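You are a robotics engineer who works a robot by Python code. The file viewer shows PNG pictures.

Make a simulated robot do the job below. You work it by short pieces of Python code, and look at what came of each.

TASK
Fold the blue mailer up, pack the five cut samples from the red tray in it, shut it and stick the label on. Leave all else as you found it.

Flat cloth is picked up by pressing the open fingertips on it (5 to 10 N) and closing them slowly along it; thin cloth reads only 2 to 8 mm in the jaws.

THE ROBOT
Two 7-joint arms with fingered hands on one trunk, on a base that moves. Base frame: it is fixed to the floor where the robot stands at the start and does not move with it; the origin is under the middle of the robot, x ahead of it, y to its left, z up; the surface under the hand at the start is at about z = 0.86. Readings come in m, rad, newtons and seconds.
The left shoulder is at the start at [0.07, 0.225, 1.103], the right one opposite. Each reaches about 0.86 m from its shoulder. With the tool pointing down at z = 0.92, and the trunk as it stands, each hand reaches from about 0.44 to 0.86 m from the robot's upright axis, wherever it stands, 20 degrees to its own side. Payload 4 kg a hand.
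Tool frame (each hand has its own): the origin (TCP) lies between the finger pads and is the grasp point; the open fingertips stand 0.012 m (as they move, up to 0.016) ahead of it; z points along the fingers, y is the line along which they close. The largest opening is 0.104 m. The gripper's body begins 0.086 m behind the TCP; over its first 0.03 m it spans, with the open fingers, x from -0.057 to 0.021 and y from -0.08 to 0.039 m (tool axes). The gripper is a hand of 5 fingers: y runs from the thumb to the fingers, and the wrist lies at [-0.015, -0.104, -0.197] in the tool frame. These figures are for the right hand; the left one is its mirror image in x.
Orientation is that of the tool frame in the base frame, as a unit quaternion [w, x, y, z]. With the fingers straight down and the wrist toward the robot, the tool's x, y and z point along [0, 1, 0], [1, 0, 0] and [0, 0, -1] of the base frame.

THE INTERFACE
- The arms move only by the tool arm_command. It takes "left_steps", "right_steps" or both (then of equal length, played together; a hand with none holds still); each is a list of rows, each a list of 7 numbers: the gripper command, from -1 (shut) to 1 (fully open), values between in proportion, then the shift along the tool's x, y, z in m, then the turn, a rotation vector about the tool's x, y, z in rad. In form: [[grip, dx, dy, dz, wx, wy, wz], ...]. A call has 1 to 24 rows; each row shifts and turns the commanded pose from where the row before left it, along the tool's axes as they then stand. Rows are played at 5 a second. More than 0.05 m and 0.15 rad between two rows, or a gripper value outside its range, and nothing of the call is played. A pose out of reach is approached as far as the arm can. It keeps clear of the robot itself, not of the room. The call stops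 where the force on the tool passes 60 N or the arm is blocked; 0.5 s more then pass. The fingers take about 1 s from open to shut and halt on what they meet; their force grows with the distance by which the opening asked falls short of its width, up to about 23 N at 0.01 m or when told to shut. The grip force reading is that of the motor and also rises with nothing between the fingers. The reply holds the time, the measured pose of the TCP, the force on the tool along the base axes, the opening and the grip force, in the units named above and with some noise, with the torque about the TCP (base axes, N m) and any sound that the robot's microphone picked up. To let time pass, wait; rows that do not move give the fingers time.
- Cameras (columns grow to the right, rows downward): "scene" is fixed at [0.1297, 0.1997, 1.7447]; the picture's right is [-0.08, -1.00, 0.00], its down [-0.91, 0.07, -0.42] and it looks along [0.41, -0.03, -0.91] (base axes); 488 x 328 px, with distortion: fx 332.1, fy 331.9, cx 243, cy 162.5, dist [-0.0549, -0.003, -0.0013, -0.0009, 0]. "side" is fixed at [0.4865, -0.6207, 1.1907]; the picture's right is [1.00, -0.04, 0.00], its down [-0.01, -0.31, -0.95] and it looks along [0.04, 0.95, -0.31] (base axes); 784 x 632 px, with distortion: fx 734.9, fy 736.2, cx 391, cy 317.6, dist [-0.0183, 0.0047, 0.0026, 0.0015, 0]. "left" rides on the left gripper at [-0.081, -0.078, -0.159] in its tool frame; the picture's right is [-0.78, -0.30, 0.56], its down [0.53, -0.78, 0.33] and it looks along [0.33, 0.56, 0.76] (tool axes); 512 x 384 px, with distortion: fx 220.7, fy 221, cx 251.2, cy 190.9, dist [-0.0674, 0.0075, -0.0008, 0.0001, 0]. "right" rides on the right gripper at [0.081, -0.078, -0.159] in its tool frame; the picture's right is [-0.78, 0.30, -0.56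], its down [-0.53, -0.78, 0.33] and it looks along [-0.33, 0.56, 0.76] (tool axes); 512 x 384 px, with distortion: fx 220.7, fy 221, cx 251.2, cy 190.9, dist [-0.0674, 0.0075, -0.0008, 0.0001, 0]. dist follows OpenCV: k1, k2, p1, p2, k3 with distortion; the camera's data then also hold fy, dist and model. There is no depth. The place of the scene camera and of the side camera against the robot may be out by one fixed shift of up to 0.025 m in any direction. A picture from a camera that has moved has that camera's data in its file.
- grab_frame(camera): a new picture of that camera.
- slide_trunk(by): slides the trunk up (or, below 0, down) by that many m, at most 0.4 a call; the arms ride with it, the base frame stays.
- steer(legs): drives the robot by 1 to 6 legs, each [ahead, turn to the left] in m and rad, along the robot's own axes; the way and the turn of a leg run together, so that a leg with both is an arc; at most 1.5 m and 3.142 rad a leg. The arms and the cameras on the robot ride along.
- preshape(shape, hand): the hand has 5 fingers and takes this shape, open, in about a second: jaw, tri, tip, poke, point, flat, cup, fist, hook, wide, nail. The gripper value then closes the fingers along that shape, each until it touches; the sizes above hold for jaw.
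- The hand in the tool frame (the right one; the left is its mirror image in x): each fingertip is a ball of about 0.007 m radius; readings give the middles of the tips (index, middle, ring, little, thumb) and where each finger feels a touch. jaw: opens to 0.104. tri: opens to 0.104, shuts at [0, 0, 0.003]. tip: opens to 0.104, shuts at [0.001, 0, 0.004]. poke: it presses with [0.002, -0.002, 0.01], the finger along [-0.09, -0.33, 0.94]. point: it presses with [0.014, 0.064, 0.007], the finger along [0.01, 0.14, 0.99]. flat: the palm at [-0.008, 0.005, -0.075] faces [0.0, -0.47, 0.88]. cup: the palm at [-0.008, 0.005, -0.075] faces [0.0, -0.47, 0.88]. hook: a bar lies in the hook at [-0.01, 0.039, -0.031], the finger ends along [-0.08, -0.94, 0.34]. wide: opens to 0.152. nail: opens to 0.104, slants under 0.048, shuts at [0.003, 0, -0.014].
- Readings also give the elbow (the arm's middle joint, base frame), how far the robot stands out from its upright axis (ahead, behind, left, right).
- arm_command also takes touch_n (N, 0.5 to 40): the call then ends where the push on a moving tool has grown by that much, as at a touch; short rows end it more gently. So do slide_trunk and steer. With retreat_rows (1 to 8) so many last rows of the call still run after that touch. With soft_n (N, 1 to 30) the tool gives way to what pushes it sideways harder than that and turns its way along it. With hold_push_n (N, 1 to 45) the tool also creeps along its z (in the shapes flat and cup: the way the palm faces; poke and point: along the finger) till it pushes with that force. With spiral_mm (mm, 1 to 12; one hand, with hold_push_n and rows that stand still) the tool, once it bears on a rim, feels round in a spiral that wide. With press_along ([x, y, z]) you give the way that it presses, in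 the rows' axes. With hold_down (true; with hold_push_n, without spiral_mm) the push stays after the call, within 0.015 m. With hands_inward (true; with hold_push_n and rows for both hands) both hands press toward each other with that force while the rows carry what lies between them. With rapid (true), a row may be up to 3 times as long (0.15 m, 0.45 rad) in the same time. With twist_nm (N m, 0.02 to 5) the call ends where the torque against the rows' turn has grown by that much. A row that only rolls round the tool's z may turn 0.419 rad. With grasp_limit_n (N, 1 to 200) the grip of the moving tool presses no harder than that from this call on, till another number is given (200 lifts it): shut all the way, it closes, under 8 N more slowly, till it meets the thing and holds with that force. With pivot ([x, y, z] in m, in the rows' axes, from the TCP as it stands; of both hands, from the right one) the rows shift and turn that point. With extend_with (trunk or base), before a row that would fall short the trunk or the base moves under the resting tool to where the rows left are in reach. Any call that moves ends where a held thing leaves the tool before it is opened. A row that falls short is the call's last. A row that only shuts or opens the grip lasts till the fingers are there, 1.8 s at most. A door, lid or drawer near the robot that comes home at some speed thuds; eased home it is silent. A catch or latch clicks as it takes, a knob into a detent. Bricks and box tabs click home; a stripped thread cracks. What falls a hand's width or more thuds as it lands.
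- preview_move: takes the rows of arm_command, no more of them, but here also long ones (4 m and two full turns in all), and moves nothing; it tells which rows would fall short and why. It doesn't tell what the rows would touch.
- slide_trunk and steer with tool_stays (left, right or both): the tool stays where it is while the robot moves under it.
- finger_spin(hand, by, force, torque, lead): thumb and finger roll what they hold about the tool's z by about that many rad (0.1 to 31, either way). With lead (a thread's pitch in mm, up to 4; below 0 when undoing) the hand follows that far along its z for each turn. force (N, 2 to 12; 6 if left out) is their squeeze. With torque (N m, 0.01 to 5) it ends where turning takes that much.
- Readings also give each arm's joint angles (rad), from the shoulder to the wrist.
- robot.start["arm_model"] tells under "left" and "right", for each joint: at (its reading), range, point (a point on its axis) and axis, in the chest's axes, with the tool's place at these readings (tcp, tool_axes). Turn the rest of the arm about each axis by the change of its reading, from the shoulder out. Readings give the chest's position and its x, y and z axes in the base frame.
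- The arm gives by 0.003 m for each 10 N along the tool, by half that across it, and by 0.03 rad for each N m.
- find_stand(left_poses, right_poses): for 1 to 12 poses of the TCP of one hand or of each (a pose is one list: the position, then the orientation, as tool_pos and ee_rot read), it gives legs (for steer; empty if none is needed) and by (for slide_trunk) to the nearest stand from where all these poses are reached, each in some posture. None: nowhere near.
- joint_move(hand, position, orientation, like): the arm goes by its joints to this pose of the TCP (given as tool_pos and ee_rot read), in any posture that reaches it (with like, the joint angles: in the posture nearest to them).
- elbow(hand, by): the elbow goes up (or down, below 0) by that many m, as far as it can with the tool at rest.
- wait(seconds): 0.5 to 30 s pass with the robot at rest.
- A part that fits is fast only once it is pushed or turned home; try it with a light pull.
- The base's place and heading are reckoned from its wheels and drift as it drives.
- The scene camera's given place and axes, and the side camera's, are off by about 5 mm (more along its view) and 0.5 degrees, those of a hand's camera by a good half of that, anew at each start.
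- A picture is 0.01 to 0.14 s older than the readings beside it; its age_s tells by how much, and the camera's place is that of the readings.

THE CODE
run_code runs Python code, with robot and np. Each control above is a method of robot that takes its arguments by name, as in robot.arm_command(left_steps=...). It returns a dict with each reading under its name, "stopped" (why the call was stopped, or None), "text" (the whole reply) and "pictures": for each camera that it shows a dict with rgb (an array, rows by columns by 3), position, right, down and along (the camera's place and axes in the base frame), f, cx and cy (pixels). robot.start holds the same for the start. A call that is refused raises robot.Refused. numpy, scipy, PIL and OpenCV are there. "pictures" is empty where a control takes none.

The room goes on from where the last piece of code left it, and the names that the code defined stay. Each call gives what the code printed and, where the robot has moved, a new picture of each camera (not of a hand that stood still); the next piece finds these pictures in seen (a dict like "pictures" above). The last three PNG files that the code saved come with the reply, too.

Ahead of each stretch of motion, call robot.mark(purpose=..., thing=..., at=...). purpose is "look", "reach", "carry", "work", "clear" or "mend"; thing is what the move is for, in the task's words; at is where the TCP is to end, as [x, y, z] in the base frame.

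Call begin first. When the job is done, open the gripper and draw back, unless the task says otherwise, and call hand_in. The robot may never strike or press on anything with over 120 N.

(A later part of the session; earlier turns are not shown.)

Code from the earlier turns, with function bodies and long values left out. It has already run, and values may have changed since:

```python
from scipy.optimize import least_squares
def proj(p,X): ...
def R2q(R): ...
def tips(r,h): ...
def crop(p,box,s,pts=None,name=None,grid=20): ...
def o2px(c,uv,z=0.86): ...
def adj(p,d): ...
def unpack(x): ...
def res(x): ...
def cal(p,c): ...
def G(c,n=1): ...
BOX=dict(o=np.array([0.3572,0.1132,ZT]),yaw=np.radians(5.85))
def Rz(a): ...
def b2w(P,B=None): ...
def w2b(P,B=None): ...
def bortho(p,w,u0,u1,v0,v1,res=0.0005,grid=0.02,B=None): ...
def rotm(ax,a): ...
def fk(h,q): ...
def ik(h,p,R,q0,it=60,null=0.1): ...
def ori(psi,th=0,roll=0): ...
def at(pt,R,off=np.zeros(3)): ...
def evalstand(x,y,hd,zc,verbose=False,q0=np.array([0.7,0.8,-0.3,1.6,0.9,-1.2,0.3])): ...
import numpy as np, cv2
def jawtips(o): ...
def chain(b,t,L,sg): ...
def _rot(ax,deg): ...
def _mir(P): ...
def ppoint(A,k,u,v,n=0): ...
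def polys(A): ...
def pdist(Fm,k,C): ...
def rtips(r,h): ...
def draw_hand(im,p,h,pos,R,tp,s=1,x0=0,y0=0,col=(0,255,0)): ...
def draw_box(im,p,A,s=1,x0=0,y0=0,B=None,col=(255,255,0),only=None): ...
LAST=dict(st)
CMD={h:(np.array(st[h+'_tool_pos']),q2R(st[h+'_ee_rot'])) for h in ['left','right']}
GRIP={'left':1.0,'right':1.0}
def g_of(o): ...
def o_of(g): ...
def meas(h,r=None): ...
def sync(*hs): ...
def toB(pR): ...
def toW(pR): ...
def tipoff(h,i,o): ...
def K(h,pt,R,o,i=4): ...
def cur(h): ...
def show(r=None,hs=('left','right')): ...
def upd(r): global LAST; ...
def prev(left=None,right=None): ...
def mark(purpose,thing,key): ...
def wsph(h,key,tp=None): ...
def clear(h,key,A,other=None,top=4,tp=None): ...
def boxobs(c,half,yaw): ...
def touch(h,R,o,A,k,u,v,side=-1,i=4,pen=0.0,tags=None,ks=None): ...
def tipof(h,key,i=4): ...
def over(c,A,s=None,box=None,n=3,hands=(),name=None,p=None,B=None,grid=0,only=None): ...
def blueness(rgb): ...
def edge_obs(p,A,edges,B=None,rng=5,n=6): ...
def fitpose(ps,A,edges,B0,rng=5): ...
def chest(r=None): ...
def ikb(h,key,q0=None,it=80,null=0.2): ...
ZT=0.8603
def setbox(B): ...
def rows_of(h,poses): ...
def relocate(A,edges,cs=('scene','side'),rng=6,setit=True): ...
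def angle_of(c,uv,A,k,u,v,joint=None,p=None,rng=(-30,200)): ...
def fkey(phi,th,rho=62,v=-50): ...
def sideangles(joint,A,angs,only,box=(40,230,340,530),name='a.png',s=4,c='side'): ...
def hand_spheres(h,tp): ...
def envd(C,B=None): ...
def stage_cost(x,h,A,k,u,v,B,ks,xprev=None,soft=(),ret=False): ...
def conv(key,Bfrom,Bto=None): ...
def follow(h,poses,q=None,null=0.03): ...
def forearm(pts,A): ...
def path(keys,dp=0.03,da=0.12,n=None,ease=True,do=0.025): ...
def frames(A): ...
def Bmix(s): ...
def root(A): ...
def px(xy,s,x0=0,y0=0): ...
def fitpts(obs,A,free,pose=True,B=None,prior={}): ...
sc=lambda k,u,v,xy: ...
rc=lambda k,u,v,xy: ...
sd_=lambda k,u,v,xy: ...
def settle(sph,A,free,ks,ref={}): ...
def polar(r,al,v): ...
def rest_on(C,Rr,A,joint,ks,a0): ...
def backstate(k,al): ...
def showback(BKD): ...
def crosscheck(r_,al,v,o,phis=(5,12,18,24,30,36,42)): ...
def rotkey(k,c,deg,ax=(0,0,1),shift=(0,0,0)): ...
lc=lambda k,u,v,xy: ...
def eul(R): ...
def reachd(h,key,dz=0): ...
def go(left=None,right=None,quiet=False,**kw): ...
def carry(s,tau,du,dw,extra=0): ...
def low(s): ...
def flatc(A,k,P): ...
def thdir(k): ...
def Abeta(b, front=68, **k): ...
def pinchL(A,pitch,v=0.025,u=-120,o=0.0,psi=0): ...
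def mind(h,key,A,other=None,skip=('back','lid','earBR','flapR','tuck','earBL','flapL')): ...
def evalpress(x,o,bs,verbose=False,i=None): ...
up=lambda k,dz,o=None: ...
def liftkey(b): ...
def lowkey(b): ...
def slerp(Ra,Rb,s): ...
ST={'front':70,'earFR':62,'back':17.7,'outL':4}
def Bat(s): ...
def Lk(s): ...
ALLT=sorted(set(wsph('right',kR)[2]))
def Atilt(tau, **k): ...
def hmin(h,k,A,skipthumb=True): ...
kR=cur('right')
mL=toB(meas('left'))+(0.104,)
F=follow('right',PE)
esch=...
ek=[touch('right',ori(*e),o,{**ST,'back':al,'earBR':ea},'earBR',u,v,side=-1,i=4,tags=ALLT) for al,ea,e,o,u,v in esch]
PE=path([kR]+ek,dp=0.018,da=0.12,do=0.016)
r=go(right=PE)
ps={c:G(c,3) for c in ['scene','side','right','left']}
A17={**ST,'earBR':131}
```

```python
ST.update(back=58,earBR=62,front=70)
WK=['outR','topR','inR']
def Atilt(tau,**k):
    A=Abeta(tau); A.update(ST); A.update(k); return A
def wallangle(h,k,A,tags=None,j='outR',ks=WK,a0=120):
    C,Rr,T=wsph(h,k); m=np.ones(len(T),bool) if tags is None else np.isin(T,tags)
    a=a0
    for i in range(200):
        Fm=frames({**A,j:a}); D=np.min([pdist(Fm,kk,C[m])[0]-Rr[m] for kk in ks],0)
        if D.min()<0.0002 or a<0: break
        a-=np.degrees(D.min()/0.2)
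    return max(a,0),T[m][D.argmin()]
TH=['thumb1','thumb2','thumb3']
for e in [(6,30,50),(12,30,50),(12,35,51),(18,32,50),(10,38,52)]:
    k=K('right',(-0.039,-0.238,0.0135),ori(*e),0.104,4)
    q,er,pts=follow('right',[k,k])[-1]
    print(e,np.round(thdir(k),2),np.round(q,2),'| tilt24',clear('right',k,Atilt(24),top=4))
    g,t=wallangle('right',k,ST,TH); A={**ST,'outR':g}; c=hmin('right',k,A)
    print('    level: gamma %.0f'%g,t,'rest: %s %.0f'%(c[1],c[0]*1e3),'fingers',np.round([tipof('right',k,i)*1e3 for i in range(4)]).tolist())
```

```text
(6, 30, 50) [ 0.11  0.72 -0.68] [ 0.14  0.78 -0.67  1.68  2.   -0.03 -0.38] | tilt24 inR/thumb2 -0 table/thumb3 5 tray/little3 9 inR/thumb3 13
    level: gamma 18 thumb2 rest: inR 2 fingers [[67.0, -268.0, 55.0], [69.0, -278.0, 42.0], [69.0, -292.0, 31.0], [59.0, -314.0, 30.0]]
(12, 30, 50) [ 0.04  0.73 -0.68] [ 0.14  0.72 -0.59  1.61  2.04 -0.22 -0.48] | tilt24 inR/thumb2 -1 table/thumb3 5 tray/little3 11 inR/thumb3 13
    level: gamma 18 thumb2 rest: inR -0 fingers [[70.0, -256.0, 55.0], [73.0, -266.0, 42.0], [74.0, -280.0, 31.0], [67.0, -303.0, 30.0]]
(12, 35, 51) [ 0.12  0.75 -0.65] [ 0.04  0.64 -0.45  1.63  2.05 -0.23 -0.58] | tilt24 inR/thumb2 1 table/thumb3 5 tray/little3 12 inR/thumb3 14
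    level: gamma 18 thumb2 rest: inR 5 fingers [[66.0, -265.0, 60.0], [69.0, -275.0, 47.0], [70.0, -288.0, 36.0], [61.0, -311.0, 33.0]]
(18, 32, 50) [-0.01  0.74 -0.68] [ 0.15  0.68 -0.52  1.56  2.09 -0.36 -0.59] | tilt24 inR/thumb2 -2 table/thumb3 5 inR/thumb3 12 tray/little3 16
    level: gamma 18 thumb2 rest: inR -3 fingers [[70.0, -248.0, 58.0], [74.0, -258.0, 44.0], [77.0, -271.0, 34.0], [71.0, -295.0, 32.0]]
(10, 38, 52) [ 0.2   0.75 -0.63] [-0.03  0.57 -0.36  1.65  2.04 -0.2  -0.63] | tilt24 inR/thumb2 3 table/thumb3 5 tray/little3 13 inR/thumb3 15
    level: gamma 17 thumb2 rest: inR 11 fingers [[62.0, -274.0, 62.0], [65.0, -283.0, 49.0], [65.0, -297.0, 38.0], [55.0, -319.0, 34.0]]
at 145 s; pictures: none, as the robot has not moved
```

```python
def wstate(g,d=0,**k): return {**ST,'outR':g,'topR':d/2,'inR':d/2,**k}
def rkeys():
    ks=[K('right',(-0.036,-0.238,0.0135),ori(10,39,52),0.104,4)]
    for g,e,o,u,v in [(28,(10,38,52),0.104,-40,-232),(44,(11,36,50),0.104,-44,-230),(58,(15,33,45),0.10,-50,-228),(70,(26,30,36),0.085,-54,-226)]:
        ks.append(touch('right',ori(*e),o,wstate(g),'inR',u,v,side=-1,i=4,tags=ALLT,ks=WK))
    for g,e,o,u,v in [(78,(42,28,24),0.07,12,-252),(84,(58,27,14),0.066,-6,-252)]:
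        ks.append(touch('right',ori(*e),o,wstate(g),'inR',u,v,side=-1,i=1,tags=ALLT,ks=WK))
    return ks
RK=rkeys(); P=path(RK,dp=0.02,da=0.11); print(len(P))
F=follow('right',[RK[0]]*2+P)[2:]
for k,(q,e,pts) in zip(P,F):
    g,t=wallangle('right',k,ST,a0=100); A=wstate(g); gt,_=wallangle('right',k,ST,TH,a0=100); gf,tf=wallangle('right',k,ST,[x for x in ALLT if x not in TH],a0=100)
    print('%.0f %s | th %.0f fi %.0f %s'%(g,t,gt,gf,tf),eul(k[1]),round(k[2],3),'thumb',np.round(flatc(wstate(gt),'inR',tipof('right',k))[0]*1e3),'index',np.round(flatc(wstate(gt),'inR',tipof('right',k,0))[0]*1e3),np.round(q[4:],2),'%s %.0f'%(hmin('right',k,wstate(gt))[::-1][0],hmin('right',k,wstate(gt))[0]*1e3))
```

```text
15
21 thumb2 | th 21 fi 0 ring3 [10.  38.7 52.1] 0.104 thumb [ -38. -234.  -21.] index [  63. -287.   12.] [ 2.01 -0.15 -0.57] inR 11
29 thumb2 | th 29 fi 0 ring3 [10.  37.9 52. ] 0.104 thumb [ -40. -232.  -16.] index [  61. -287.    9.] [ 1.99 -0.02 -0.44] inR 11
36 thumb2 | th 36 fi 0 ring3 [10.3 37.2 51.4] 0.104 thumb [ -42. -231.  -12.] index [  60. -287.    8.] [ 2.04  0.13 -0.36] inR 11
44 thumb2 | th 44 fi 0 ring3 [10.9 36.1 50.1] 0.104 thumb [ -44. -230.   -8.] index [  60. -285.    7.] [ 2.17  0.24 -0.41] inR 10
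51 thumb3 | th 51 fi 48 middle3 [13.2 34.1 46.9] 0.102 thumb [ -48. -229.   -7.] index [  56. -279.    8.] [ 2.32  0.27 -0.51] inR 3
62 index3 | th 54 fi 62 index3 [16.8 32.2 43.3] 0.098 thumb [ -51. -229.   -7.] index [  50. -271.   15.] [ 2.39  0.25 -0.58] inR -6
66 index3 | th 54 fi 66 index3 [21.1 31.  39.7] 0.092 thumb [ -53. -230.   -7.] index [  43. -264.   23.] [ 2.4   0.19 -0.6 ] inR -3
70 index3 | th 54 fi 70 index3 [25.6 30.1 36.3] 0.085 thumb [ -54. -232.   -7.] index [  35. -258.   31.] [ 2.36  0.13 -0.6 ] inR -6
73 index3 | th 54 fi 73 index3 [30.3 29.3 32.7] 0.08 thumb [ -56. -236.   -7.] index [  25. -254.   37.] [ 2.31  0.05 -0.58] inR -3
75 index3 | th 54 fi 75 index3 [35.  28.7 29.1] 0.075 thumb [ -58. -239.   -7.] index [  15. -252.   42.] [ 2.23 -0.02 -0.57] inR -2
77 index3 | th 54 fi 77 index3 [39.9 28.2 25.5] 0.071 thumb [ -60. -243.   -7.] index [   5. -250.   47.] [ 2.16 -0.12 -0.58] inR -1
79 index3 | th 54 fi 79 index3 [44.9 27.8 22.1] 0.069 thumb [ -61. -245.   -7.] index [  -3. -248.   52.] [ 2.12 -0.22 -0.63] inR 6
81 index3 | th 54 fi 81 index3 [50.1 27.4 18.8] 0.067 thumb [ -61. -247.   -7.] index [ -10. -245.   56.] [ 2.11 -0.33 -0.7 ] inR 14
83 index3 | th 54 fi 83 index3 [55.3 27.1 15.6] 0.066 thumb [ -61. -248.   -7.] index [ -17. -243.   60.] [ 2.11 -0.43 -0.79] inR 23
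84 index3 | th 54 fi 84 index3 [58. 27. 14.] 0.066 thumb [ -60. -248.   -7.] index [ -20. -242.   62.] [ 2.1  -0.48 -0.83] inR 27
at 145 s; pictures: none, as the robot has not moved
```

```python
def rkeys(S1,S2,k0):
    ks=[k0]
    for g,e,o,u,v in S1: ks.append(touch('right',ori(*e),o,wstate(g),'inR',u,v,side=-1,i=4,tags=ALLT,ks=WK))
    for g,e,o,u,v in S2: ks.append(touch('right',ori(*e),o,wstate(g),'inR',u,v,side=-1,i=1,tags=ALLT,ks=WK))
    return ks
FI=[x for x in ALLT if x not in TH]
def simraise(P,h='right',q0=None):
    F=follow(h,[P[0]]*2+P,q0)[2:]
    for k,(q,e,pts) in zip(P,F):
        gt,tt=wallangle(h,k,ST,TH,a0=100); gf,tf=wallangle(h,k,ST,FI,a0=100); A=wstate(gt); c=hmin(h,k,A)
        print('th %.0f %s fi %.0f %s'%(gt,tt,gf,tf),eul(k[1]),round(k[2],3),'thumb',np.round(flatc(A,'inR',tipof(h,k))[0]*1e3),'index',np.round(flatc(A,'inR',tipof(h,k,0))[0]*1e3),np.round(q[4:],2),'%s %.0f'%(c[1],c[0]*1e3))
K0=K('right',(-0.036,-0.238,0.0135),ori(11,38,52),0.104,4)
S1=[(31,(5,30,47),0.104,-42,-234),(45,(2,19,40),0.094,-46,-236),(58,(8,14,33),0.08,-50,-240),(68,(21,14,25),0.07,-52,-244)]
S2=[(77,(40,18,17),0.066,8,-250),(84,(58,22,10),0.066,-8,-252)]
RK=rkeys(S1,S2,K0); P=path(RK,dp=0.02,da=0.11); print(len(P)); simraise(P)
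```

```text
15
th 22 thumb2 fi 0 ring3 [ 9.  35.9 50.7] 0.104 thumb [ -37. -235.  -22.] index [  65. -284.   11.] [ 1.98 -0.09 -0.47] inR 10
th 30 thumb2 fi 0 ring3 [ 5.3 30.7 47.4] 0.104 thumb [ -41. -234.  -19.] index [  64. -282.    5.] [ 2.19  0.25 -0.4 ] inR 7
th 37 thumb2 fi 38 index3 [ 2.8 24.2 43.7] 0.1 thumb [ -45. -235.  -16.] index [  61. -275.   -0.] [ 2.54  0.35 -0.61] inR -0
th 43 thumb2 fi 45 index3 [ 2.  18.8 39.8] 0.094 thumb [ -46. -237.  -15.] index [  57. -267.   -2.] [ 2.78  0.4  -0.74] inR -5
th 49 thumb2 fi 52 index3 [ 4.4 15.7 35.9] 0.086 thumb [ -48. -239.  -13.] index [  49. -260.    1.] [ 2.83  0.42 -0.68] inR -8
th 52 thumb2 fi 59 index2 [ 8.4 13.9 32.7] 0.079 thumb [ -50. -242.  -12.] index [  41. -255.    7.] [ 2.82  0.39 -0.6 ] inR -3
th 54 thumb2 fi 63 index2 [13.4 13.3 29.3] 0.075 thumb [ -51. -247.  -11.] index [  34. -253.   14.] [ 2.78  0.34 -0.57] inR -8
th 54 thumb2 fi 67 index2 [18.9 13.7 26. ] 0.071 thumb [ -51. -250.  -11.] index [  28. -252.   20.] [ 2.71  0.29 -0.55] inR -6
th 54 thumb3 fi 70 index2 [24.9 14.8 23.3] 0.069 thumb [ -54. -252.  -10.] index [  20. -250.   28.] [ 2.61  0.24 -0.53] inR -8
th 54 thumb3 fi 73 index2 [30.9 16.  20.7] 0.067 thumb [ -58. -253.   -9.] index [  11. -249.   35.] [ 2.49  0.17 -0.53] inR -3
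th 54 thumb3 fi 76 index2 [37.  17.3 18.2] 0.066 thumb [ -61. -254.   -9.] index [   1. -247.   41.] [ 2.37  0.1  -0.53] inR 1
th 54 thumb3 fi 78 index2 [43.1 18.7 15.8] 0.066 thumb [ -62. -255.   -9.] index [  -6. -245.   48.] [ 2.23 -0.01 -0.53] inR 8
th 54 thumb3 fi 81 index2 [49.1 20.1 13.5] 0.066 thumb [ -63. -255.   -8.] index [ -13. -244.   53.] [ 2.12 -0.15 -0.58] inR 16
th 54 thumb3 fi 83 index2 [55.  21.3 11.1] 0.066 thumb [ -62. -255.   -8.] index [ -19. -242.   59.] [ 2.12 -0.29 -0.71] inR 25
th 54 thumb3 fi 84 index3 [58. 22. 10.] 0.066 thumb [ -61. -255.   -8.] index [ -22. -241.   61.] [ 2.13 -0.35 -0.79] inR 30
at 145 s; pictures: none, as the robot has not moved
```

```python
def wallangle(h,k,A,tags=None,j='outR',ks=WK,a0=120):
    C,Rr,T=wsph(h,k); m=np.ones(len(T),bool) if tags is None else np.isin(T,tags)
    a=a0
    for i in range(400):
        Fm=frames({**A,j:a}); D=np.min([pdist(Fm,kk,C[m])[0]-Rr[m] for kk in ks],0)
        if D.min()<0.0002 or a<0: break
        a-=np.degrees(D.min()/0.2)
    return max(a,0),T[m][D.argmin()]
K0=K('right',(-0.036,-0.238,0.0135),ori(11,40,52),0.104,4)
def tk(g,e,o,u,v,i=4,d=0,tags=None): return touch('right',ori(*e),o,wstate(g,d),'inR',u,v,side=-1,i=i,tags=tags or (TH if i==4 else ALLT),ks=WK)
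RK=[K0]+[tk(g,(11,40,52),0.104,u,v) for g,u,v in [(30,-40,-232),(44,-43,-228),(58,-46,-224),(73,-48,-221)]]
RK2=[tk(79,(17,37,46),0.092,-50,-221),tk(83,(26,33,37),0.078,-52,-224),tk(86,(42,29,25),0.068,12,-246,1),tk(89,(58,26,14),0.066,-8,-250,1)]
P=path(RK,dp=0.02,da=0.11)+path(RK[-1:]+RK2,dp=0.02,da=0.11); print(len(P)); simraise(P)
```

```text
20
th 21 thumb2 fi 0 ring3 [11. 40. 52.] 0.104 thumb [ -37. -235.  -21.] index [  63. -288.   14.] [ 2.01 -0.19 -0.61] inR 11
th 27 thumb2 fi 0 ring3 [11. 40. 52.] 0.104 thumb [ -39. -233.  -17.] index [  61. -289.   12.] [ 1.98 -0.09 -0.5 ] inR 11
th 34 thumb2 fi 0 ring3 [11. 40. 52.] 0.104 thumb [ -41. -231.  -13.] index [  59. -290.    9.] [ 1.97  0.05 -0.4 ] inR 11
th 41 thumb2 fi 0 ring3 [11. 40. 52.] 0.104 thumb [ -42. -229.   -8.] index [  58. -290.    6.] [ 2.04  0.18 -0.38] inR 10
th 49 thumb3 fi 0 little3 [11. 40. 52.] 0.104 thumb [ -44. -227.   -7.] index [  56. -289.   -2.] [ 2.14  0.28 -0.43] inR 12
th 59 thumb3 fi 0 little3 [11. 40. 52.] 0.104 thumb [ -46. -224.   -7.] index [  54. -287.  -12.] [ 2.22  0.35 -0.49] inR 15
th 68 thumb3 fi 0 ring3 [11. 40. 52.] 0.104 thumb [ -47. -222.   -7.] index [  52. -283.  -23.] [ 2.29  0.42 -0.54] inR 20
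th 73 thumb3 fi 53 ring3 [11. 40. 52.] 0.104 thumb [ -48. -221.   -7.] index [  52. -281.  -28.] [ 2.31  0.45 -0.56] inR 23
th 75 thumb3 fi 64 middle3 [12.8 39.1 50.2] 0.1 thumb [ -49. -221.   -7.] index [  50. -277.  -24.] [ 2.35  0.44 -0.59] inR 18
th 79 thumb3 fi 76 index3 [16.3 37.3 46.7] 0.093 thumb [ -50. -221.   -8.] index [  45. -272.  -15.] [ 2.42  0.4  -0.66] inR 8
th 82 thumb3 fi 82 index3 [19.9 35.6 43. ] 0.087 thumb [ -51. -222.   -8.] index [  39. -268.   -6.] [ 2.49  0.37 -0.72] inR -2
th 84 thumb3 fi 88 index3 [23.5 33.9 39.3] 0.081 thumb [ -51. -223.   -7.] index [  33. -266.    3.] [ 2.54  0.34 -0.76] inR -7
th 82 thumb3 fi 91 index3 [27.6 32.5 35.7] 0.077 thumb [ -53. -224.   -7.] index [  26. -264.   14.] [ 2.54  0.28 -0.77] inR -8
th 75 thumb3 fi 90 index3 [31.9 31.3 32.2] 0.073 thumb [ -55. -225.   -7.] index [  19. -259.   26.] [ 2.48  0.19 -0.74] inR -4
th 68 thumb3 fi 87 index3 [36.5 30.2 28.9] 0.07 thumb [ -57. -227.   -7.] index [  11. -252.   37.] [ 2.37  0.07 -0.7 ] inR -5
th 63 thumb3 fi 86 index3 [41.1 29.2 25.6] 0.068 thumb [ -59. -231.   -7.] index [   3. -246.   45.] [ 2.28 -0.06 -0.68] inR -8
th 61 thumb3 fi 87 index3 [45.9 28.2 22.3] 0.067 thumb [ -61. -234.   -7.] index [  -4. -243.   51.] [ 2.21 -0.16 -0.68] inR 3
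th 59 thumb3 fi 88 index3 [50.7 27.3 19. ] 0.066 thumb [ -62. -237.   -7.] index [ -11. -241.   56.] [ 2.16 -0.27 -0.72] inR 12
th 58 thumb3 fi 89 index3 [55.5 26.4 15.7] 0.066 thumb [ -62. -241.   -7.] index [ -19. -241.   60.] [ 2.13 -0.37 -0.77] inR 20
th 58 thumb3 fi 89 index3 [58. 26. 14.] 0.066 thumb [ -62. -243.   -7.] index [ -22. -241.   62.] [ 2.12 -0.42 -0.8 ] inR 22
at 145 s; pictures: none, as the robot has not moved
```

```python
def go(left=None,right=None,quiet=False,**kw):
    PL={'left':left,'right':right}; n=max(len(v) for v in PL.values() if v)
    for h in PL:
        if PL[h]: PL[h]=list(PL[h])+[PL[h][-1]]*(n-len(PL[h]))
    for i in range(0,n,24):
        a={h+'_steps':rows_of(h,PL[h][i:i+24]) for h in PL if PL[h]}
        r=upd(robot.arm_command(**a,**kw))
        for h in PL:
            if PL[h]:
                e=PL[h][i:i+24][-1]; CMD[h]=toW(e[:2]); GRIP[h]=g_of(e[2])
                if r['stopped'] or 'soft_n' in kw: sync(h)
                elif 'hold_push_n' in kw:
                    p,R=CMD[h]; d=R@np.array(kw.get('press_along',[0,0,1.])); d/=np.linalg.norm(d)
                    CMD[h]=(p+d*((meas(h)[0]-p)@d-0.00052*(np.array(r[h+'_contact_force'])@d)),R)
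        if r['stopped']: break
    if not quiet: show(r,[h for h in PL if PL[h]])
    return r
c=cur('left'); CMD['left']=toW((c[0]+[-0.0052,0.003,-0.0015],c[1]))
kL=cur('left'); kR=cur('right'); print(kL[0],eul(kL[1]))
PIN=pinchL(ST,14,v=0.032,u=-119,psi=-8)
l1=(np.array([-0.090,0.034,0.022]),ori(-12,1,1.5),0.095)
PLp=path([kL,l1,(PIN[0]+[0.001,0,-0.002],ori(-9,11),0.03),PIN],dp=0.012,da=0.1,do=0.025)
WAIT=K('right',(-0.036,-0.290,0.022),ori(13,40,52),0.104,4)
r1=K('right',(0.046,-0.128,0.060),kR[1],0.0,4); r2=K('right',(0.034,-0.175,0.064),ori(27,39,52),0.02,4); r3=K('right',(-0.012,-0.255,0.052),ori(18,40,52),0.08,4)
PRw=path([kR,r1,r2,r3,WAIT],dp=0.028,da=0.12); print(len(PRw),len(PLp))
F=follow('right',PRw)
for k,(q,e,pts) in zip(PRw,F): print(np.round(tipof('right',k)*1e3),round(k[2],3),np.round(q[4:],2),clear('right',k,ST,top=4),'%.0f %s'%(forearm(pts,ST)[0]*1e3,forearm(pts,ST)[1]))
for k in PLp: print('L',np.round(k[0]*1e3),round(k[2],3),clear('left',k,ST,top=3))
for tau in (8,16,24): print(tau,clear('right',WAIT,Atilt(tau),top=4))
```

```text
[-0.0919  0.0339  0.0002] [-13.5  -2.    2.7]
10 7
[  49. -108.   59.] 0.0 [ 2.03 -0.33 -0.55] earBR/middle2 -10 earBR/ring3 -8 back/ring3 19 back/ring2 23 50 obst
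[  45. -133.   60.] 0.0 [ 2.04 -0.39 -0.56] earBR/middle3 -8 earBR/index2 -6 outR/little3 31 table/little3 34 51 obst
[  40. -157.   64.] 0.01 [ 2.03 -0.36 -0.53] earBR/thumb3 -1 earBR/index2 13 outR/little3 38 topR/little3 38 57 obst
[  32. -181.   63.] 0.023 [ 2.02 -0.33 -0.51] earBR/thumb3 22 earBR/index2 39 inR/little3 43 table/little3 46 59 obst
[  21. -204.   60.] 0.039 [ 2.02 -0.33 -0.52] earBR/thumb3 46 inR/little3 47 topR/thumb3 48 outR/thumb3 49 58 obst
[   7. -226.   57.] 0.056 [ 2.03 -0.33 -0.53] inR/thumb3 44 table/thumb3 47 tray/flange 49 topR/thumb3 49 57 obst
[  -7. -247.   53.] 0.074 [ 2.03 -0.34 -0.54] inR/thumb3 41 tray/little3 43 table/thumb3 44 inR/thumb2 52 57 obst
[ -19. -266.   47.] 0.088 [ 2.04 -0.35 -0.57] inR/thumb3 35 table/thumb3 37 tray/thumb3 40 inR/thumb2 49 55 obst
[ -31. -283.   31.] 0.099 [ 2.05 -0.39 -0.63] tray/thumb3 18 inR/thumb3 22 table/thumb3 22 inR/thumb2 43 45 obst
[ -36. -290.   22.] 0.104 [ 2.05 -0.42 -0.65] tray/thumb3 6 table/thumb3 13 inR/thumb3 21 inR/thumb2 43 40 obst
L [-91.  34.   6.] 0.103 table/middle3 -8 base/index3 -8 base/middle2 7
L [-90.  34.  17.] 0.099 base/middle3 2 table/middle3 5 front/thumb1 17
L [-90.  34.  28.] 0.083 base/middle3 15 table/middle3 18 front/thumb1 26
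L [-90.  33.  34.] 0.059 base/middle3 22 table/thumb3 24 front/index3 24
L [-90.  32.  38.] 0.036 front/index3 14 front/thumb2 20 table/thumb3 22
L [-91.  32.  40.] 0.012 front/index3 3 front/thumb2 12 table/thumb3 25
L [-91.  32.  41.] 0.0 front/index3 -3 front/index2 4 base/middle3 26
8 tray/thumb3 6 table/thumb3 13 inR/thumb3 14 inR/thumb2 34
16 tray/thumb3 6 table/thumb3 13 inR/thumb3 17 inR/thumb2 30
24 tray/thumb3 6 table/thumb3 13 inR/thumb3 27 inR/thumb2 33
at 145 s; pictures: none, as the robot has not moved
```

```python
WAIT=K('right',(-0.036,-0.288,0.027),ori(13,40,52),0.104,4)
PRw=path([kR,r1,r2,r3,WAIT],dp=0.028,da=0.12)
mark('reach','blue mailer: right side wall',WAIT)
r=go(right=PRw,left=[kL]*2+PLp+[PIN])
ps={c:G(c,3) for c in ['scene','side','right','left']}
over('scene',ST,4,(130,70,400,290),name='a.png',p=ps['scene'])
over('left',ST,name='b.png',p=ps['left'])
over('right',ST,name='c.png',p=ps['right'])
```

```text
t 147.8 stopped: None
left tcp [-89.8  33.   38.9] err [ 1.6  1.  -2. ] rot err 0.005 F [-0.1  0.1  0.3] open 0.0033 ff 0.1 
    thumb [-101.    34.6   33.9] index [-77.8  24.7  37.9] q [ 0.46  0.73 -1.39  2.32 -0.31 -1.56  1.46] elbow [0.04 0.44 1.06]
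right tcp [  12.9 -306.8   48.3] err [-0.8  1.6 -3. ] rot err 0.006 F [-0.1 -0.3 -0.6] open 0.0963 ff 0.2 
    thumb [ -37.8 -288.2   24.2] index [  61.2 -318.3   73.8] q [-0.04  0.61 -0.26  1.6   2.22 -0.34 -0.76] elbow [ 0.01 -0.41  1.02]
   | left_touch: [-, [0.0096, -0.0025, 0.0048], -, -, -]
   | left joints allow a turn about the tool's z of: [5.585, -1.396]
   | right joints allow a turn about the tool's z of: [0.698, -2.618]
at 149 s; pictures: scene, right, left, side, a.png, b.png, c.png
```

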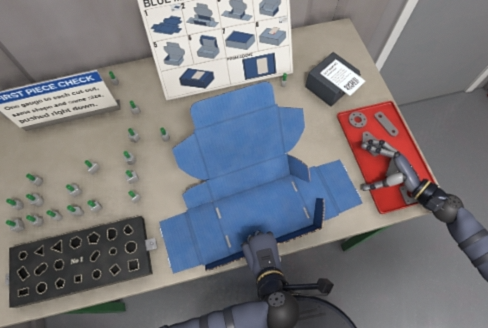

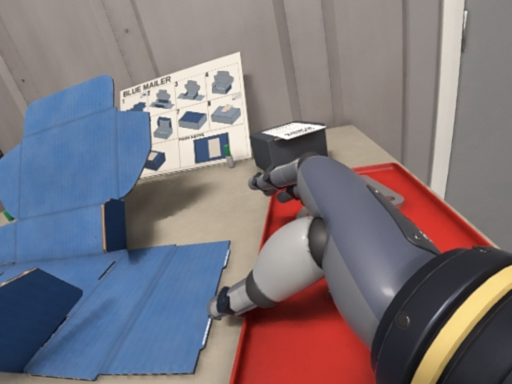

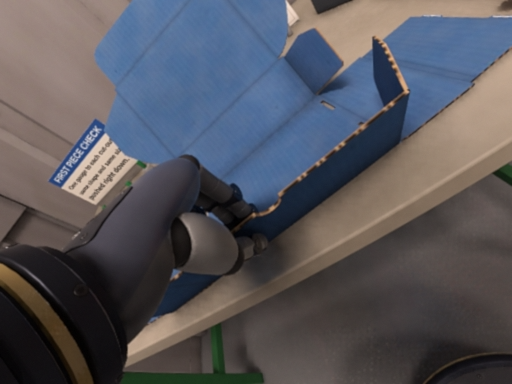

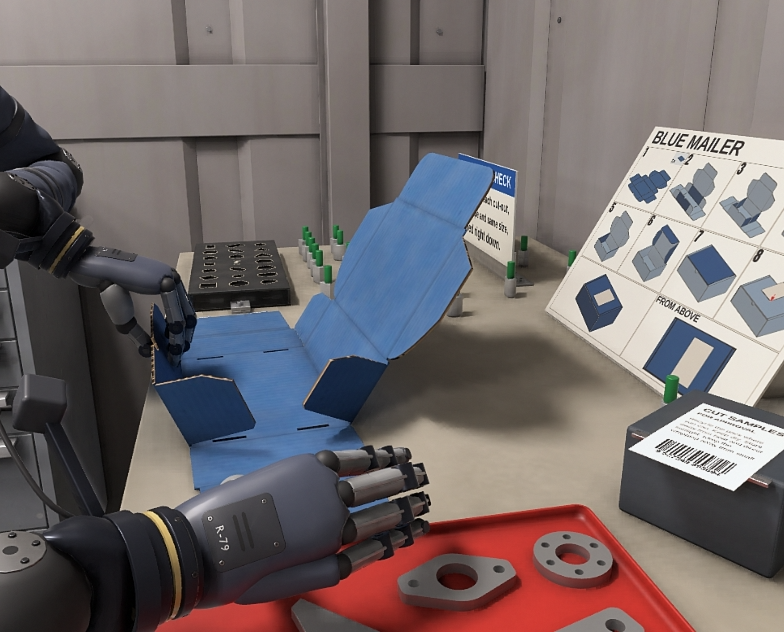

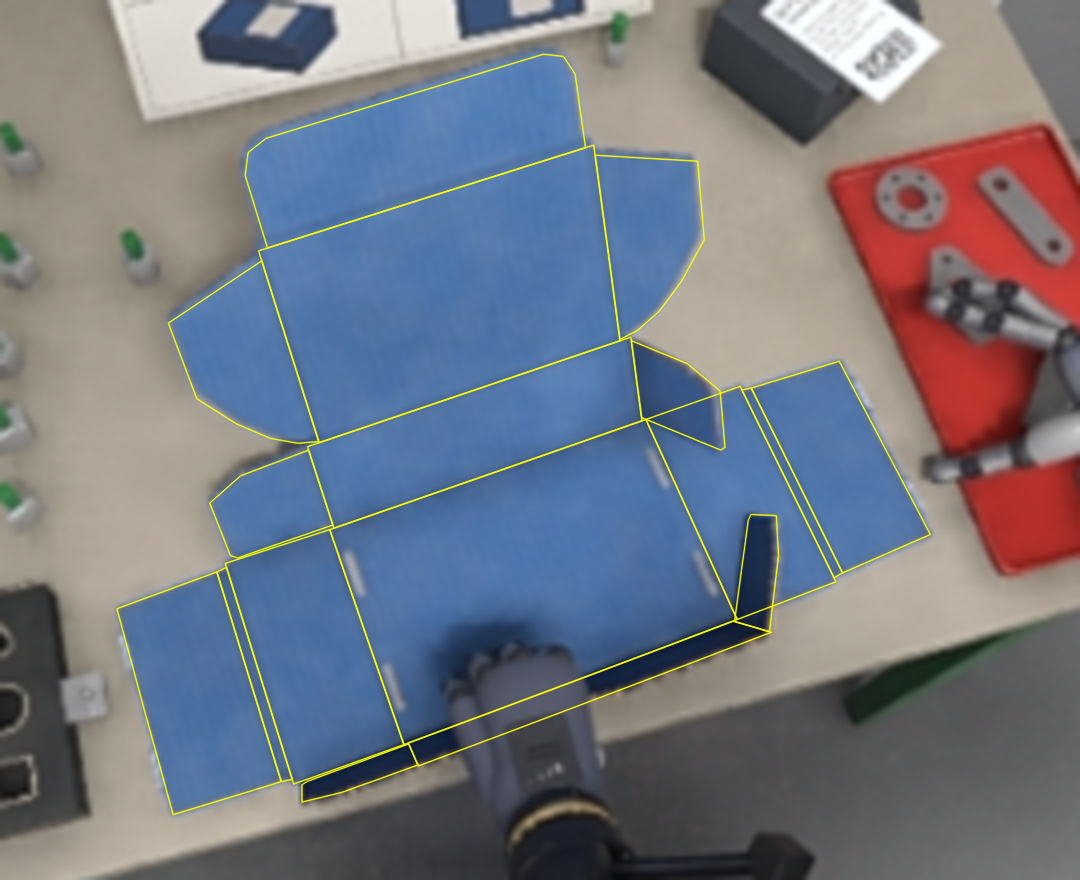

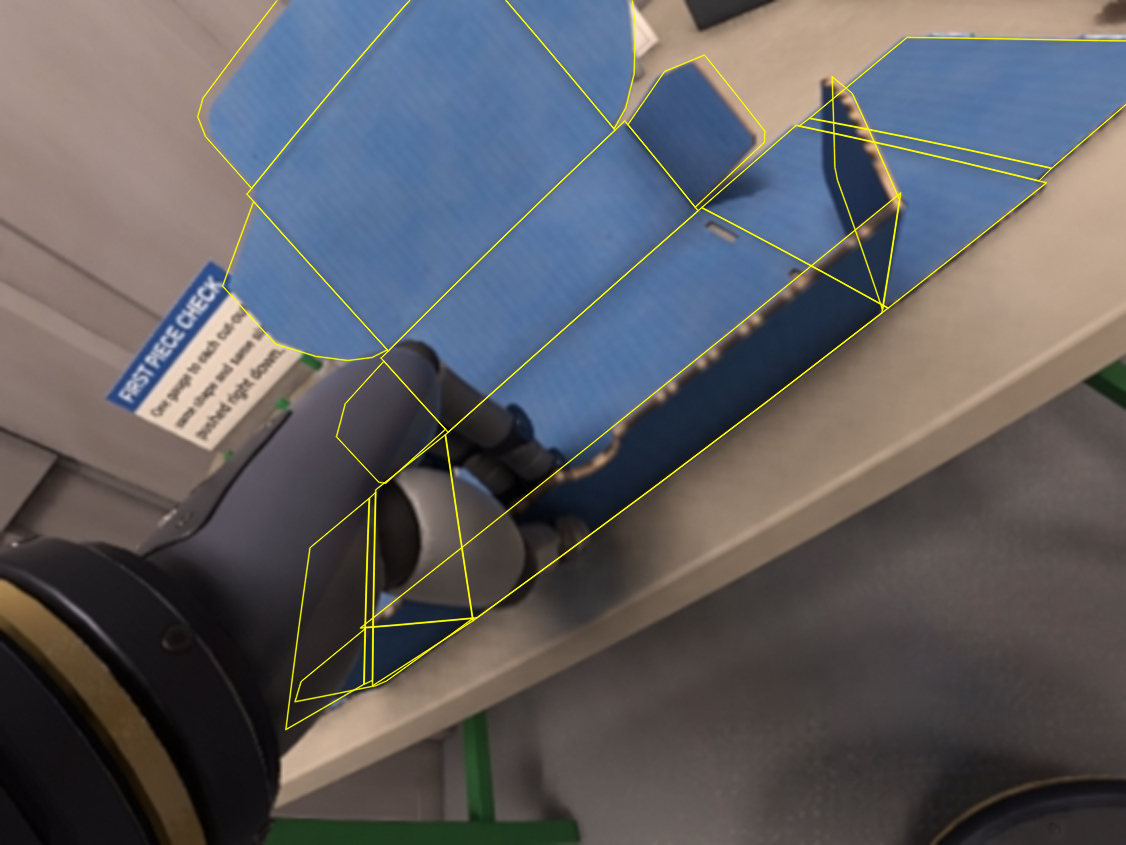

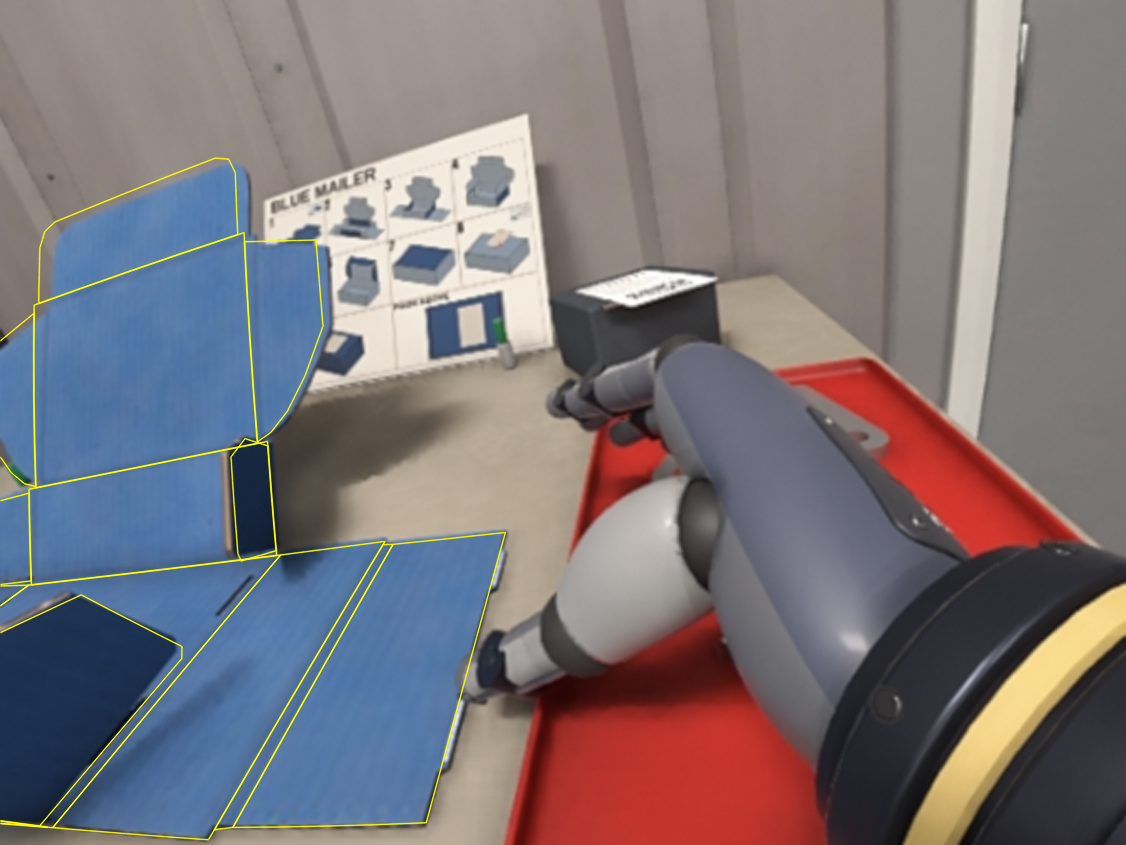

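```python
ST.update(back=57,earBR=66,front=70); sync('left'); kL=cur('left')
def tiltkey(tau,front=71): return pinchL(Atilt(tau,front=front),14-0.7*tau,v=0.033,u=-116.7,psi=-8)
print(np.round(tiltkey(0)[0]*1e3),np.round(kL[0]*1e3))
P=path([kL,tiltkey(8),tiltkey(16),tiltkey(25)],dp=0.02,da=0.1); print(len(P))
mark('work','blue mailer: tilt it to get under the right side wall',P[-1])
r=go(left=P)
ps={c:G(c,3) for c in ['scene','side','right','left']}
A18=Atilt(25,back=54)
over('scene',A18,4,(130,70,400,290),name='a.png',p=ps['scene'])
over('side',A18,name='b.png',p=ps['side'])
over('right',A18,name='c.png',p=ps['right'])
```

```text
[-90.  33.  39.] [-90.  33.  39.]
5
t 150.1 stopped: None
left tcp [-57.6  32.2 104.4] err [ 0.8 -0.8 -1.6] rot err 0.012 F [-0.7  0.2 -0.3] open 0.0 ff 23.2 
    thumb [-63.   31.6 102.2] index [-51.9  28.5 100.5] q [ 0.69  0.7  -1.1   2.32  0.4  -1.72  1.27] elbow [0.09 0.44 1.09]
   | left_touch: [[-0.0033, 0.0033, 0.0033], [0.0085, -0.0002, 0.004], [0.0261, -0.0056, 0.0], -, [-0.0006, -0.0014, 0.0029]]
   | left joints allow a turn about the tool's z of: [4.363, -0.349]
at 151 s; pictures: scene, left, side, a.png, b.png, c.png
```

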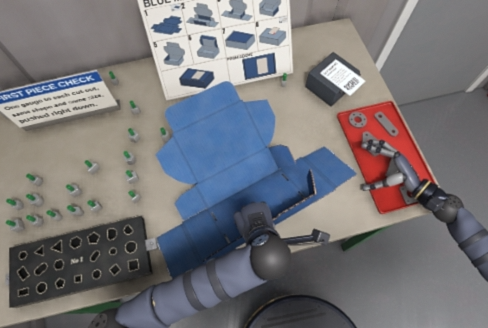

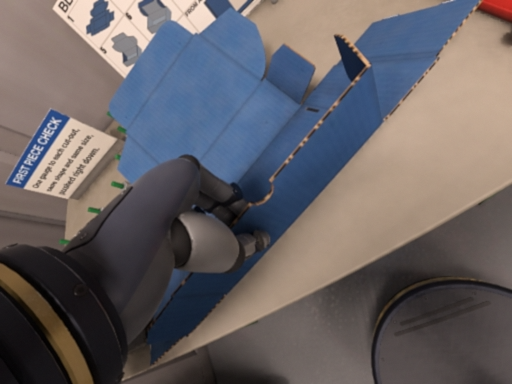

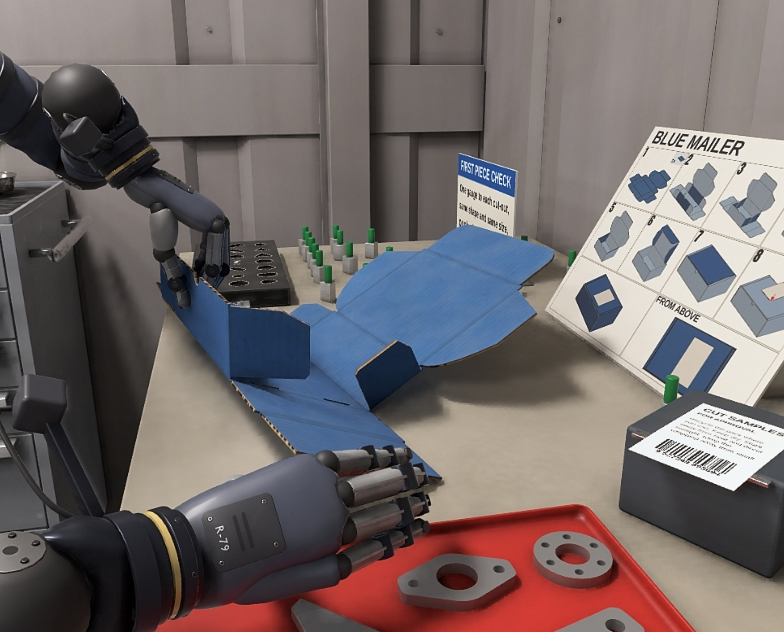

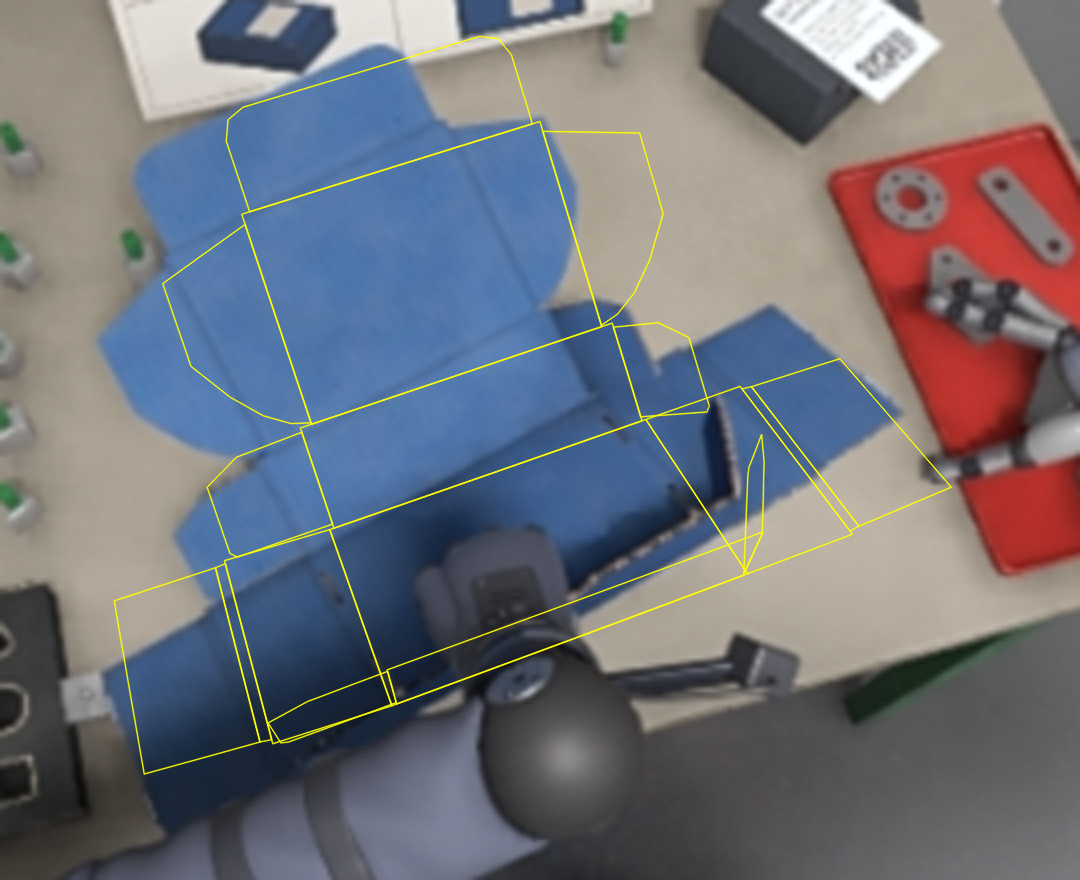

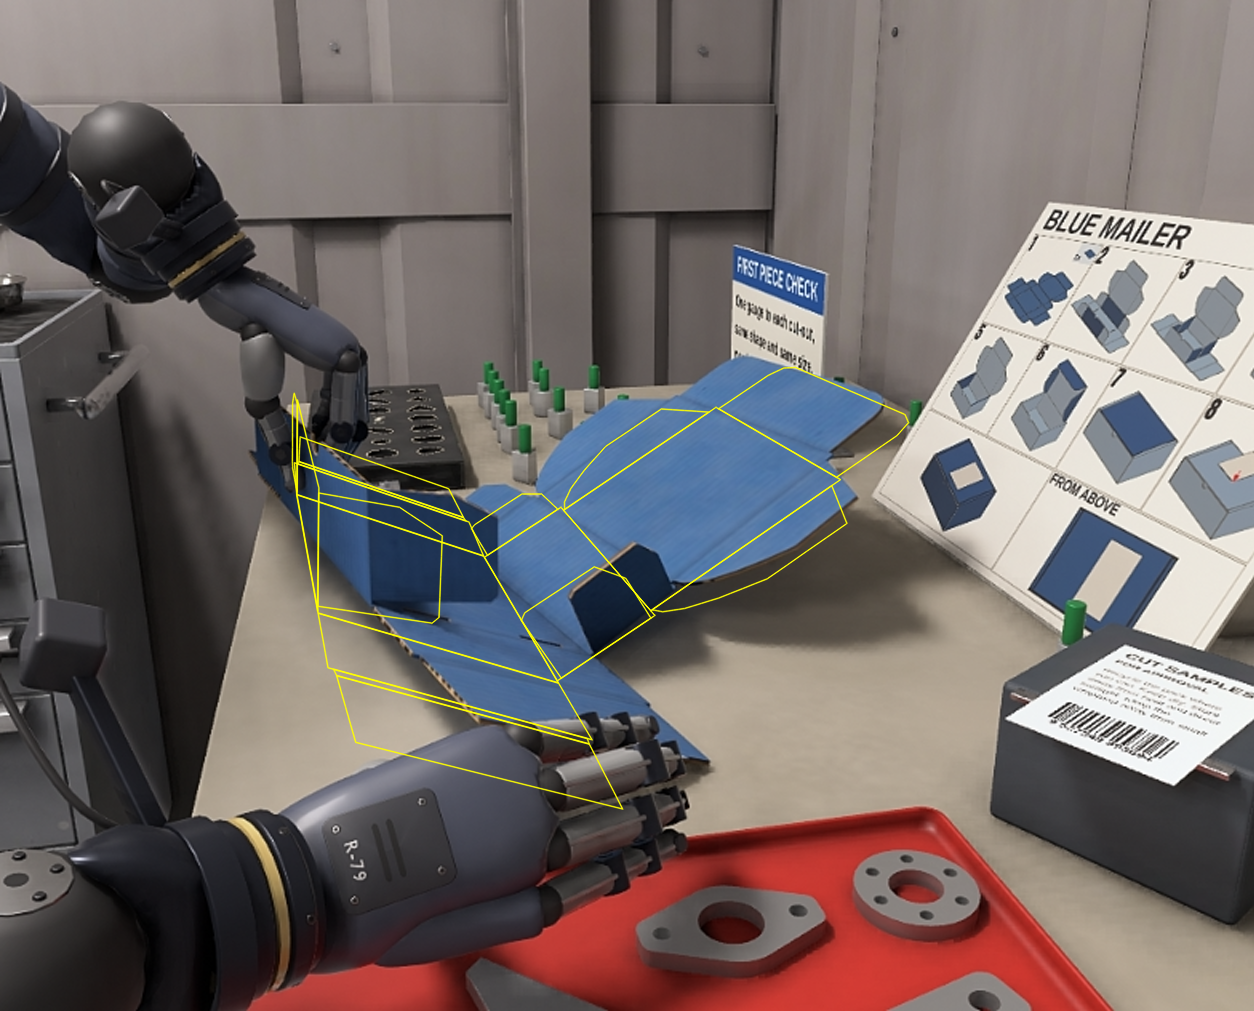

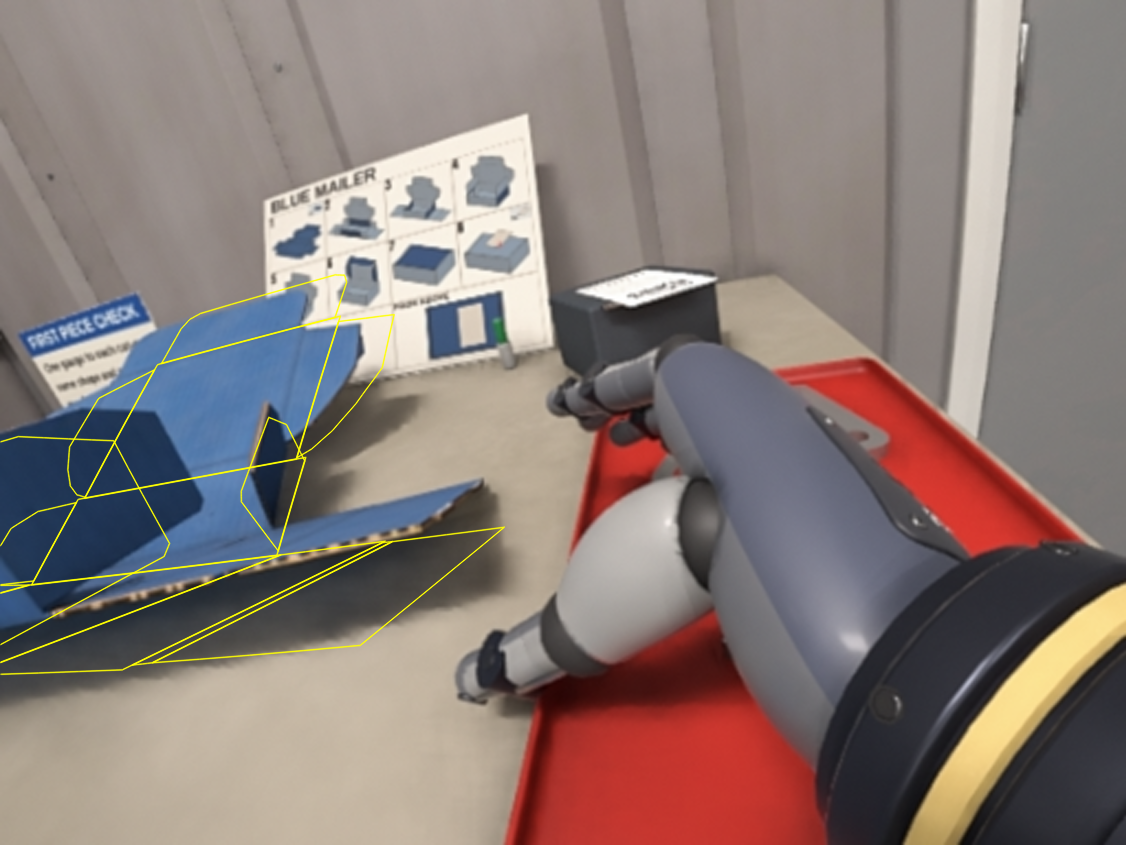

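```python
def mkA(A): 
    A2=Abeta(A['tilt']); A2.update({k:v for k,v in A.items() if k not in('tau','du','dw')}); return A2
def fit2(obs,A,free,prior={},B=None,verbose=True,pose=True):
    B=B or BOX
    def mk(x):
        A2=dict(A); A2.update(dict(zip(free,x)))
        if 'tilt' in A2: A2=mkA(A2)
        return A2,(dict(o=B['o']+[x[-3]/1e3,x[-2]/1e3,0],yaw=B['yaw']+np.radians(x[-1])) if pose else B)
    def rs(x):
        A2,B2=mk(x); return np.concatenate([proj(p,b2w(ppoint(A2,k,u,v),B2))[0]-uv for p,k,u,v,uv in obs]+[[(A2[k]-m)/sd for k,(m,sd) in prior.items()]])
    s=least_squares(rs,[A.get(k,0) for k in free]+([0,0,0] if pose else []),loss='soft_l1'); A2,B2=mk(s.x)
    if verbose: print({k:round(float(A2[k]),1) for k in free},'o',B2['o'],'yaw %.2f'%np.degrees(B2['yaw']),'res',np.round(s.fun,1))
    return A2,B2
obs=[sc('inL',70,268.5,(103,675)),sc('inR',70,-268.5,(773,305)),sc('inR',-70,-268.5,(902,412)),sc('flapL',271,171,(98,343)),sc('flapR',271,-171,(545,119)),sc('flapR',213,-171,(578,190)),
     sd_('inR',70,-268.5,(709,763)),sd_('front',-77,-115,(372,603)),sd_('front',-150,-115,(369,491)),sd_('flapR',271,-171,(858,495)),rc('inR',70,-268.5,(483,483)),rc('inR',-70,-268.5,(432,524)),rc('front',-77,-115,(45,612)),sc('front',-150,-115,(734,498)),sd_('earBR',132,-187,(598,577)),sd_('earFR',-132,-187,(497,518))]
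A19,B19=fit2(obs,{**ST,'tilt':25,'back':54,'roll':0},['tilt','back','front','outR','earBR','earFR','roll'],prior={'roll':(0,1)})
setbox(B19); show(); print(eul(cur('left')[1]),eul(cur('right')[1]))
over('scene',A19,4,(130,70,400,290),name='a.png',p=ps['scene'])
over('side',A19,name='b.png',p=ps['side'])
over('right',A19,name='c.png',p=ps['right'])
print('latch',w2b([0.298,0.422,ZT]),'gauge1',w2b([0.610,0.401,ZT]),'tray',w2b([0.643,-0.122,ZT]),w2b([0.325,-0.175,ZT]))
```

```text
{'tilt': 24.4, 'back': 52.5, 'front': 68.0, 'outR': -0.4, 'earBR': 102.7, 'earFR': 67.4, 'roll': 0.3} o [0.3617 0.1493 0.8603] yaw 26.43 res [  0.2  -0.9  -0.3   0.1   0.5  -0.1  -0.2   0.   -0.6  -0.6   0.2   0.3  -0.3   3.3  -0.2   3.6  -0.5  -2.5  -1.    0.2  -0.6  -0.6  -2.8  -0.4   2.    0.5   2.7  -1.9
   0.3 -36.2   0.4  -0.    0.3]
t 150.1 stopped: None
left tcp [-60.   36.  104.4] err [ 0.6 -0.9 -1.6] rot err 0.012 F [-0.6  0.3 -0.3] open 0.0 ff 23.2 
    thumb [-65.4  36.5 102.2] index [-55.   31.3 100.5] q [ 0.69  0.7  -1.1   2.32  0.4  -1.72  1.27] elbow [0.09 0.44 1.09]
right tcp [ -55.5 -310.3   48.2] err [-0.5  1.7 -3.1] rot err 0.006 F [ 0.2 -0.5 -0.3] open 0.0963 ff 0.1 
    thumb [-101.8 -282.3   24.1] index [  -9.5 -331.1   73.2] q [-0.04  0.62 -0.26  1.6   2.22 -0.34 -0.76] elbow [ 0.01 -0.41  1.01]
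   | left_touch: [[-0.0033, 0.0033, 0.0033], [0.0085, -0.0002, 0.004], [0.0261, -0.0056, 0.0], -, [-0.0006, -0.0014, 0.0029]]
   | left joints allow a turn about the tool's z of: [4.363, -0.349]
[-19.   -3.5   0. ] [ 2. 40. 52.]
latch [0.0643 0.2725 0.    ] gauge1 [0.3343 0.1149 0.    ] tray [ 0.1311 -0.3682  0.    ] [-0.1772 -0.2741  0.    ]
at 151 s; pictures: a.png, b.png, c.png
```

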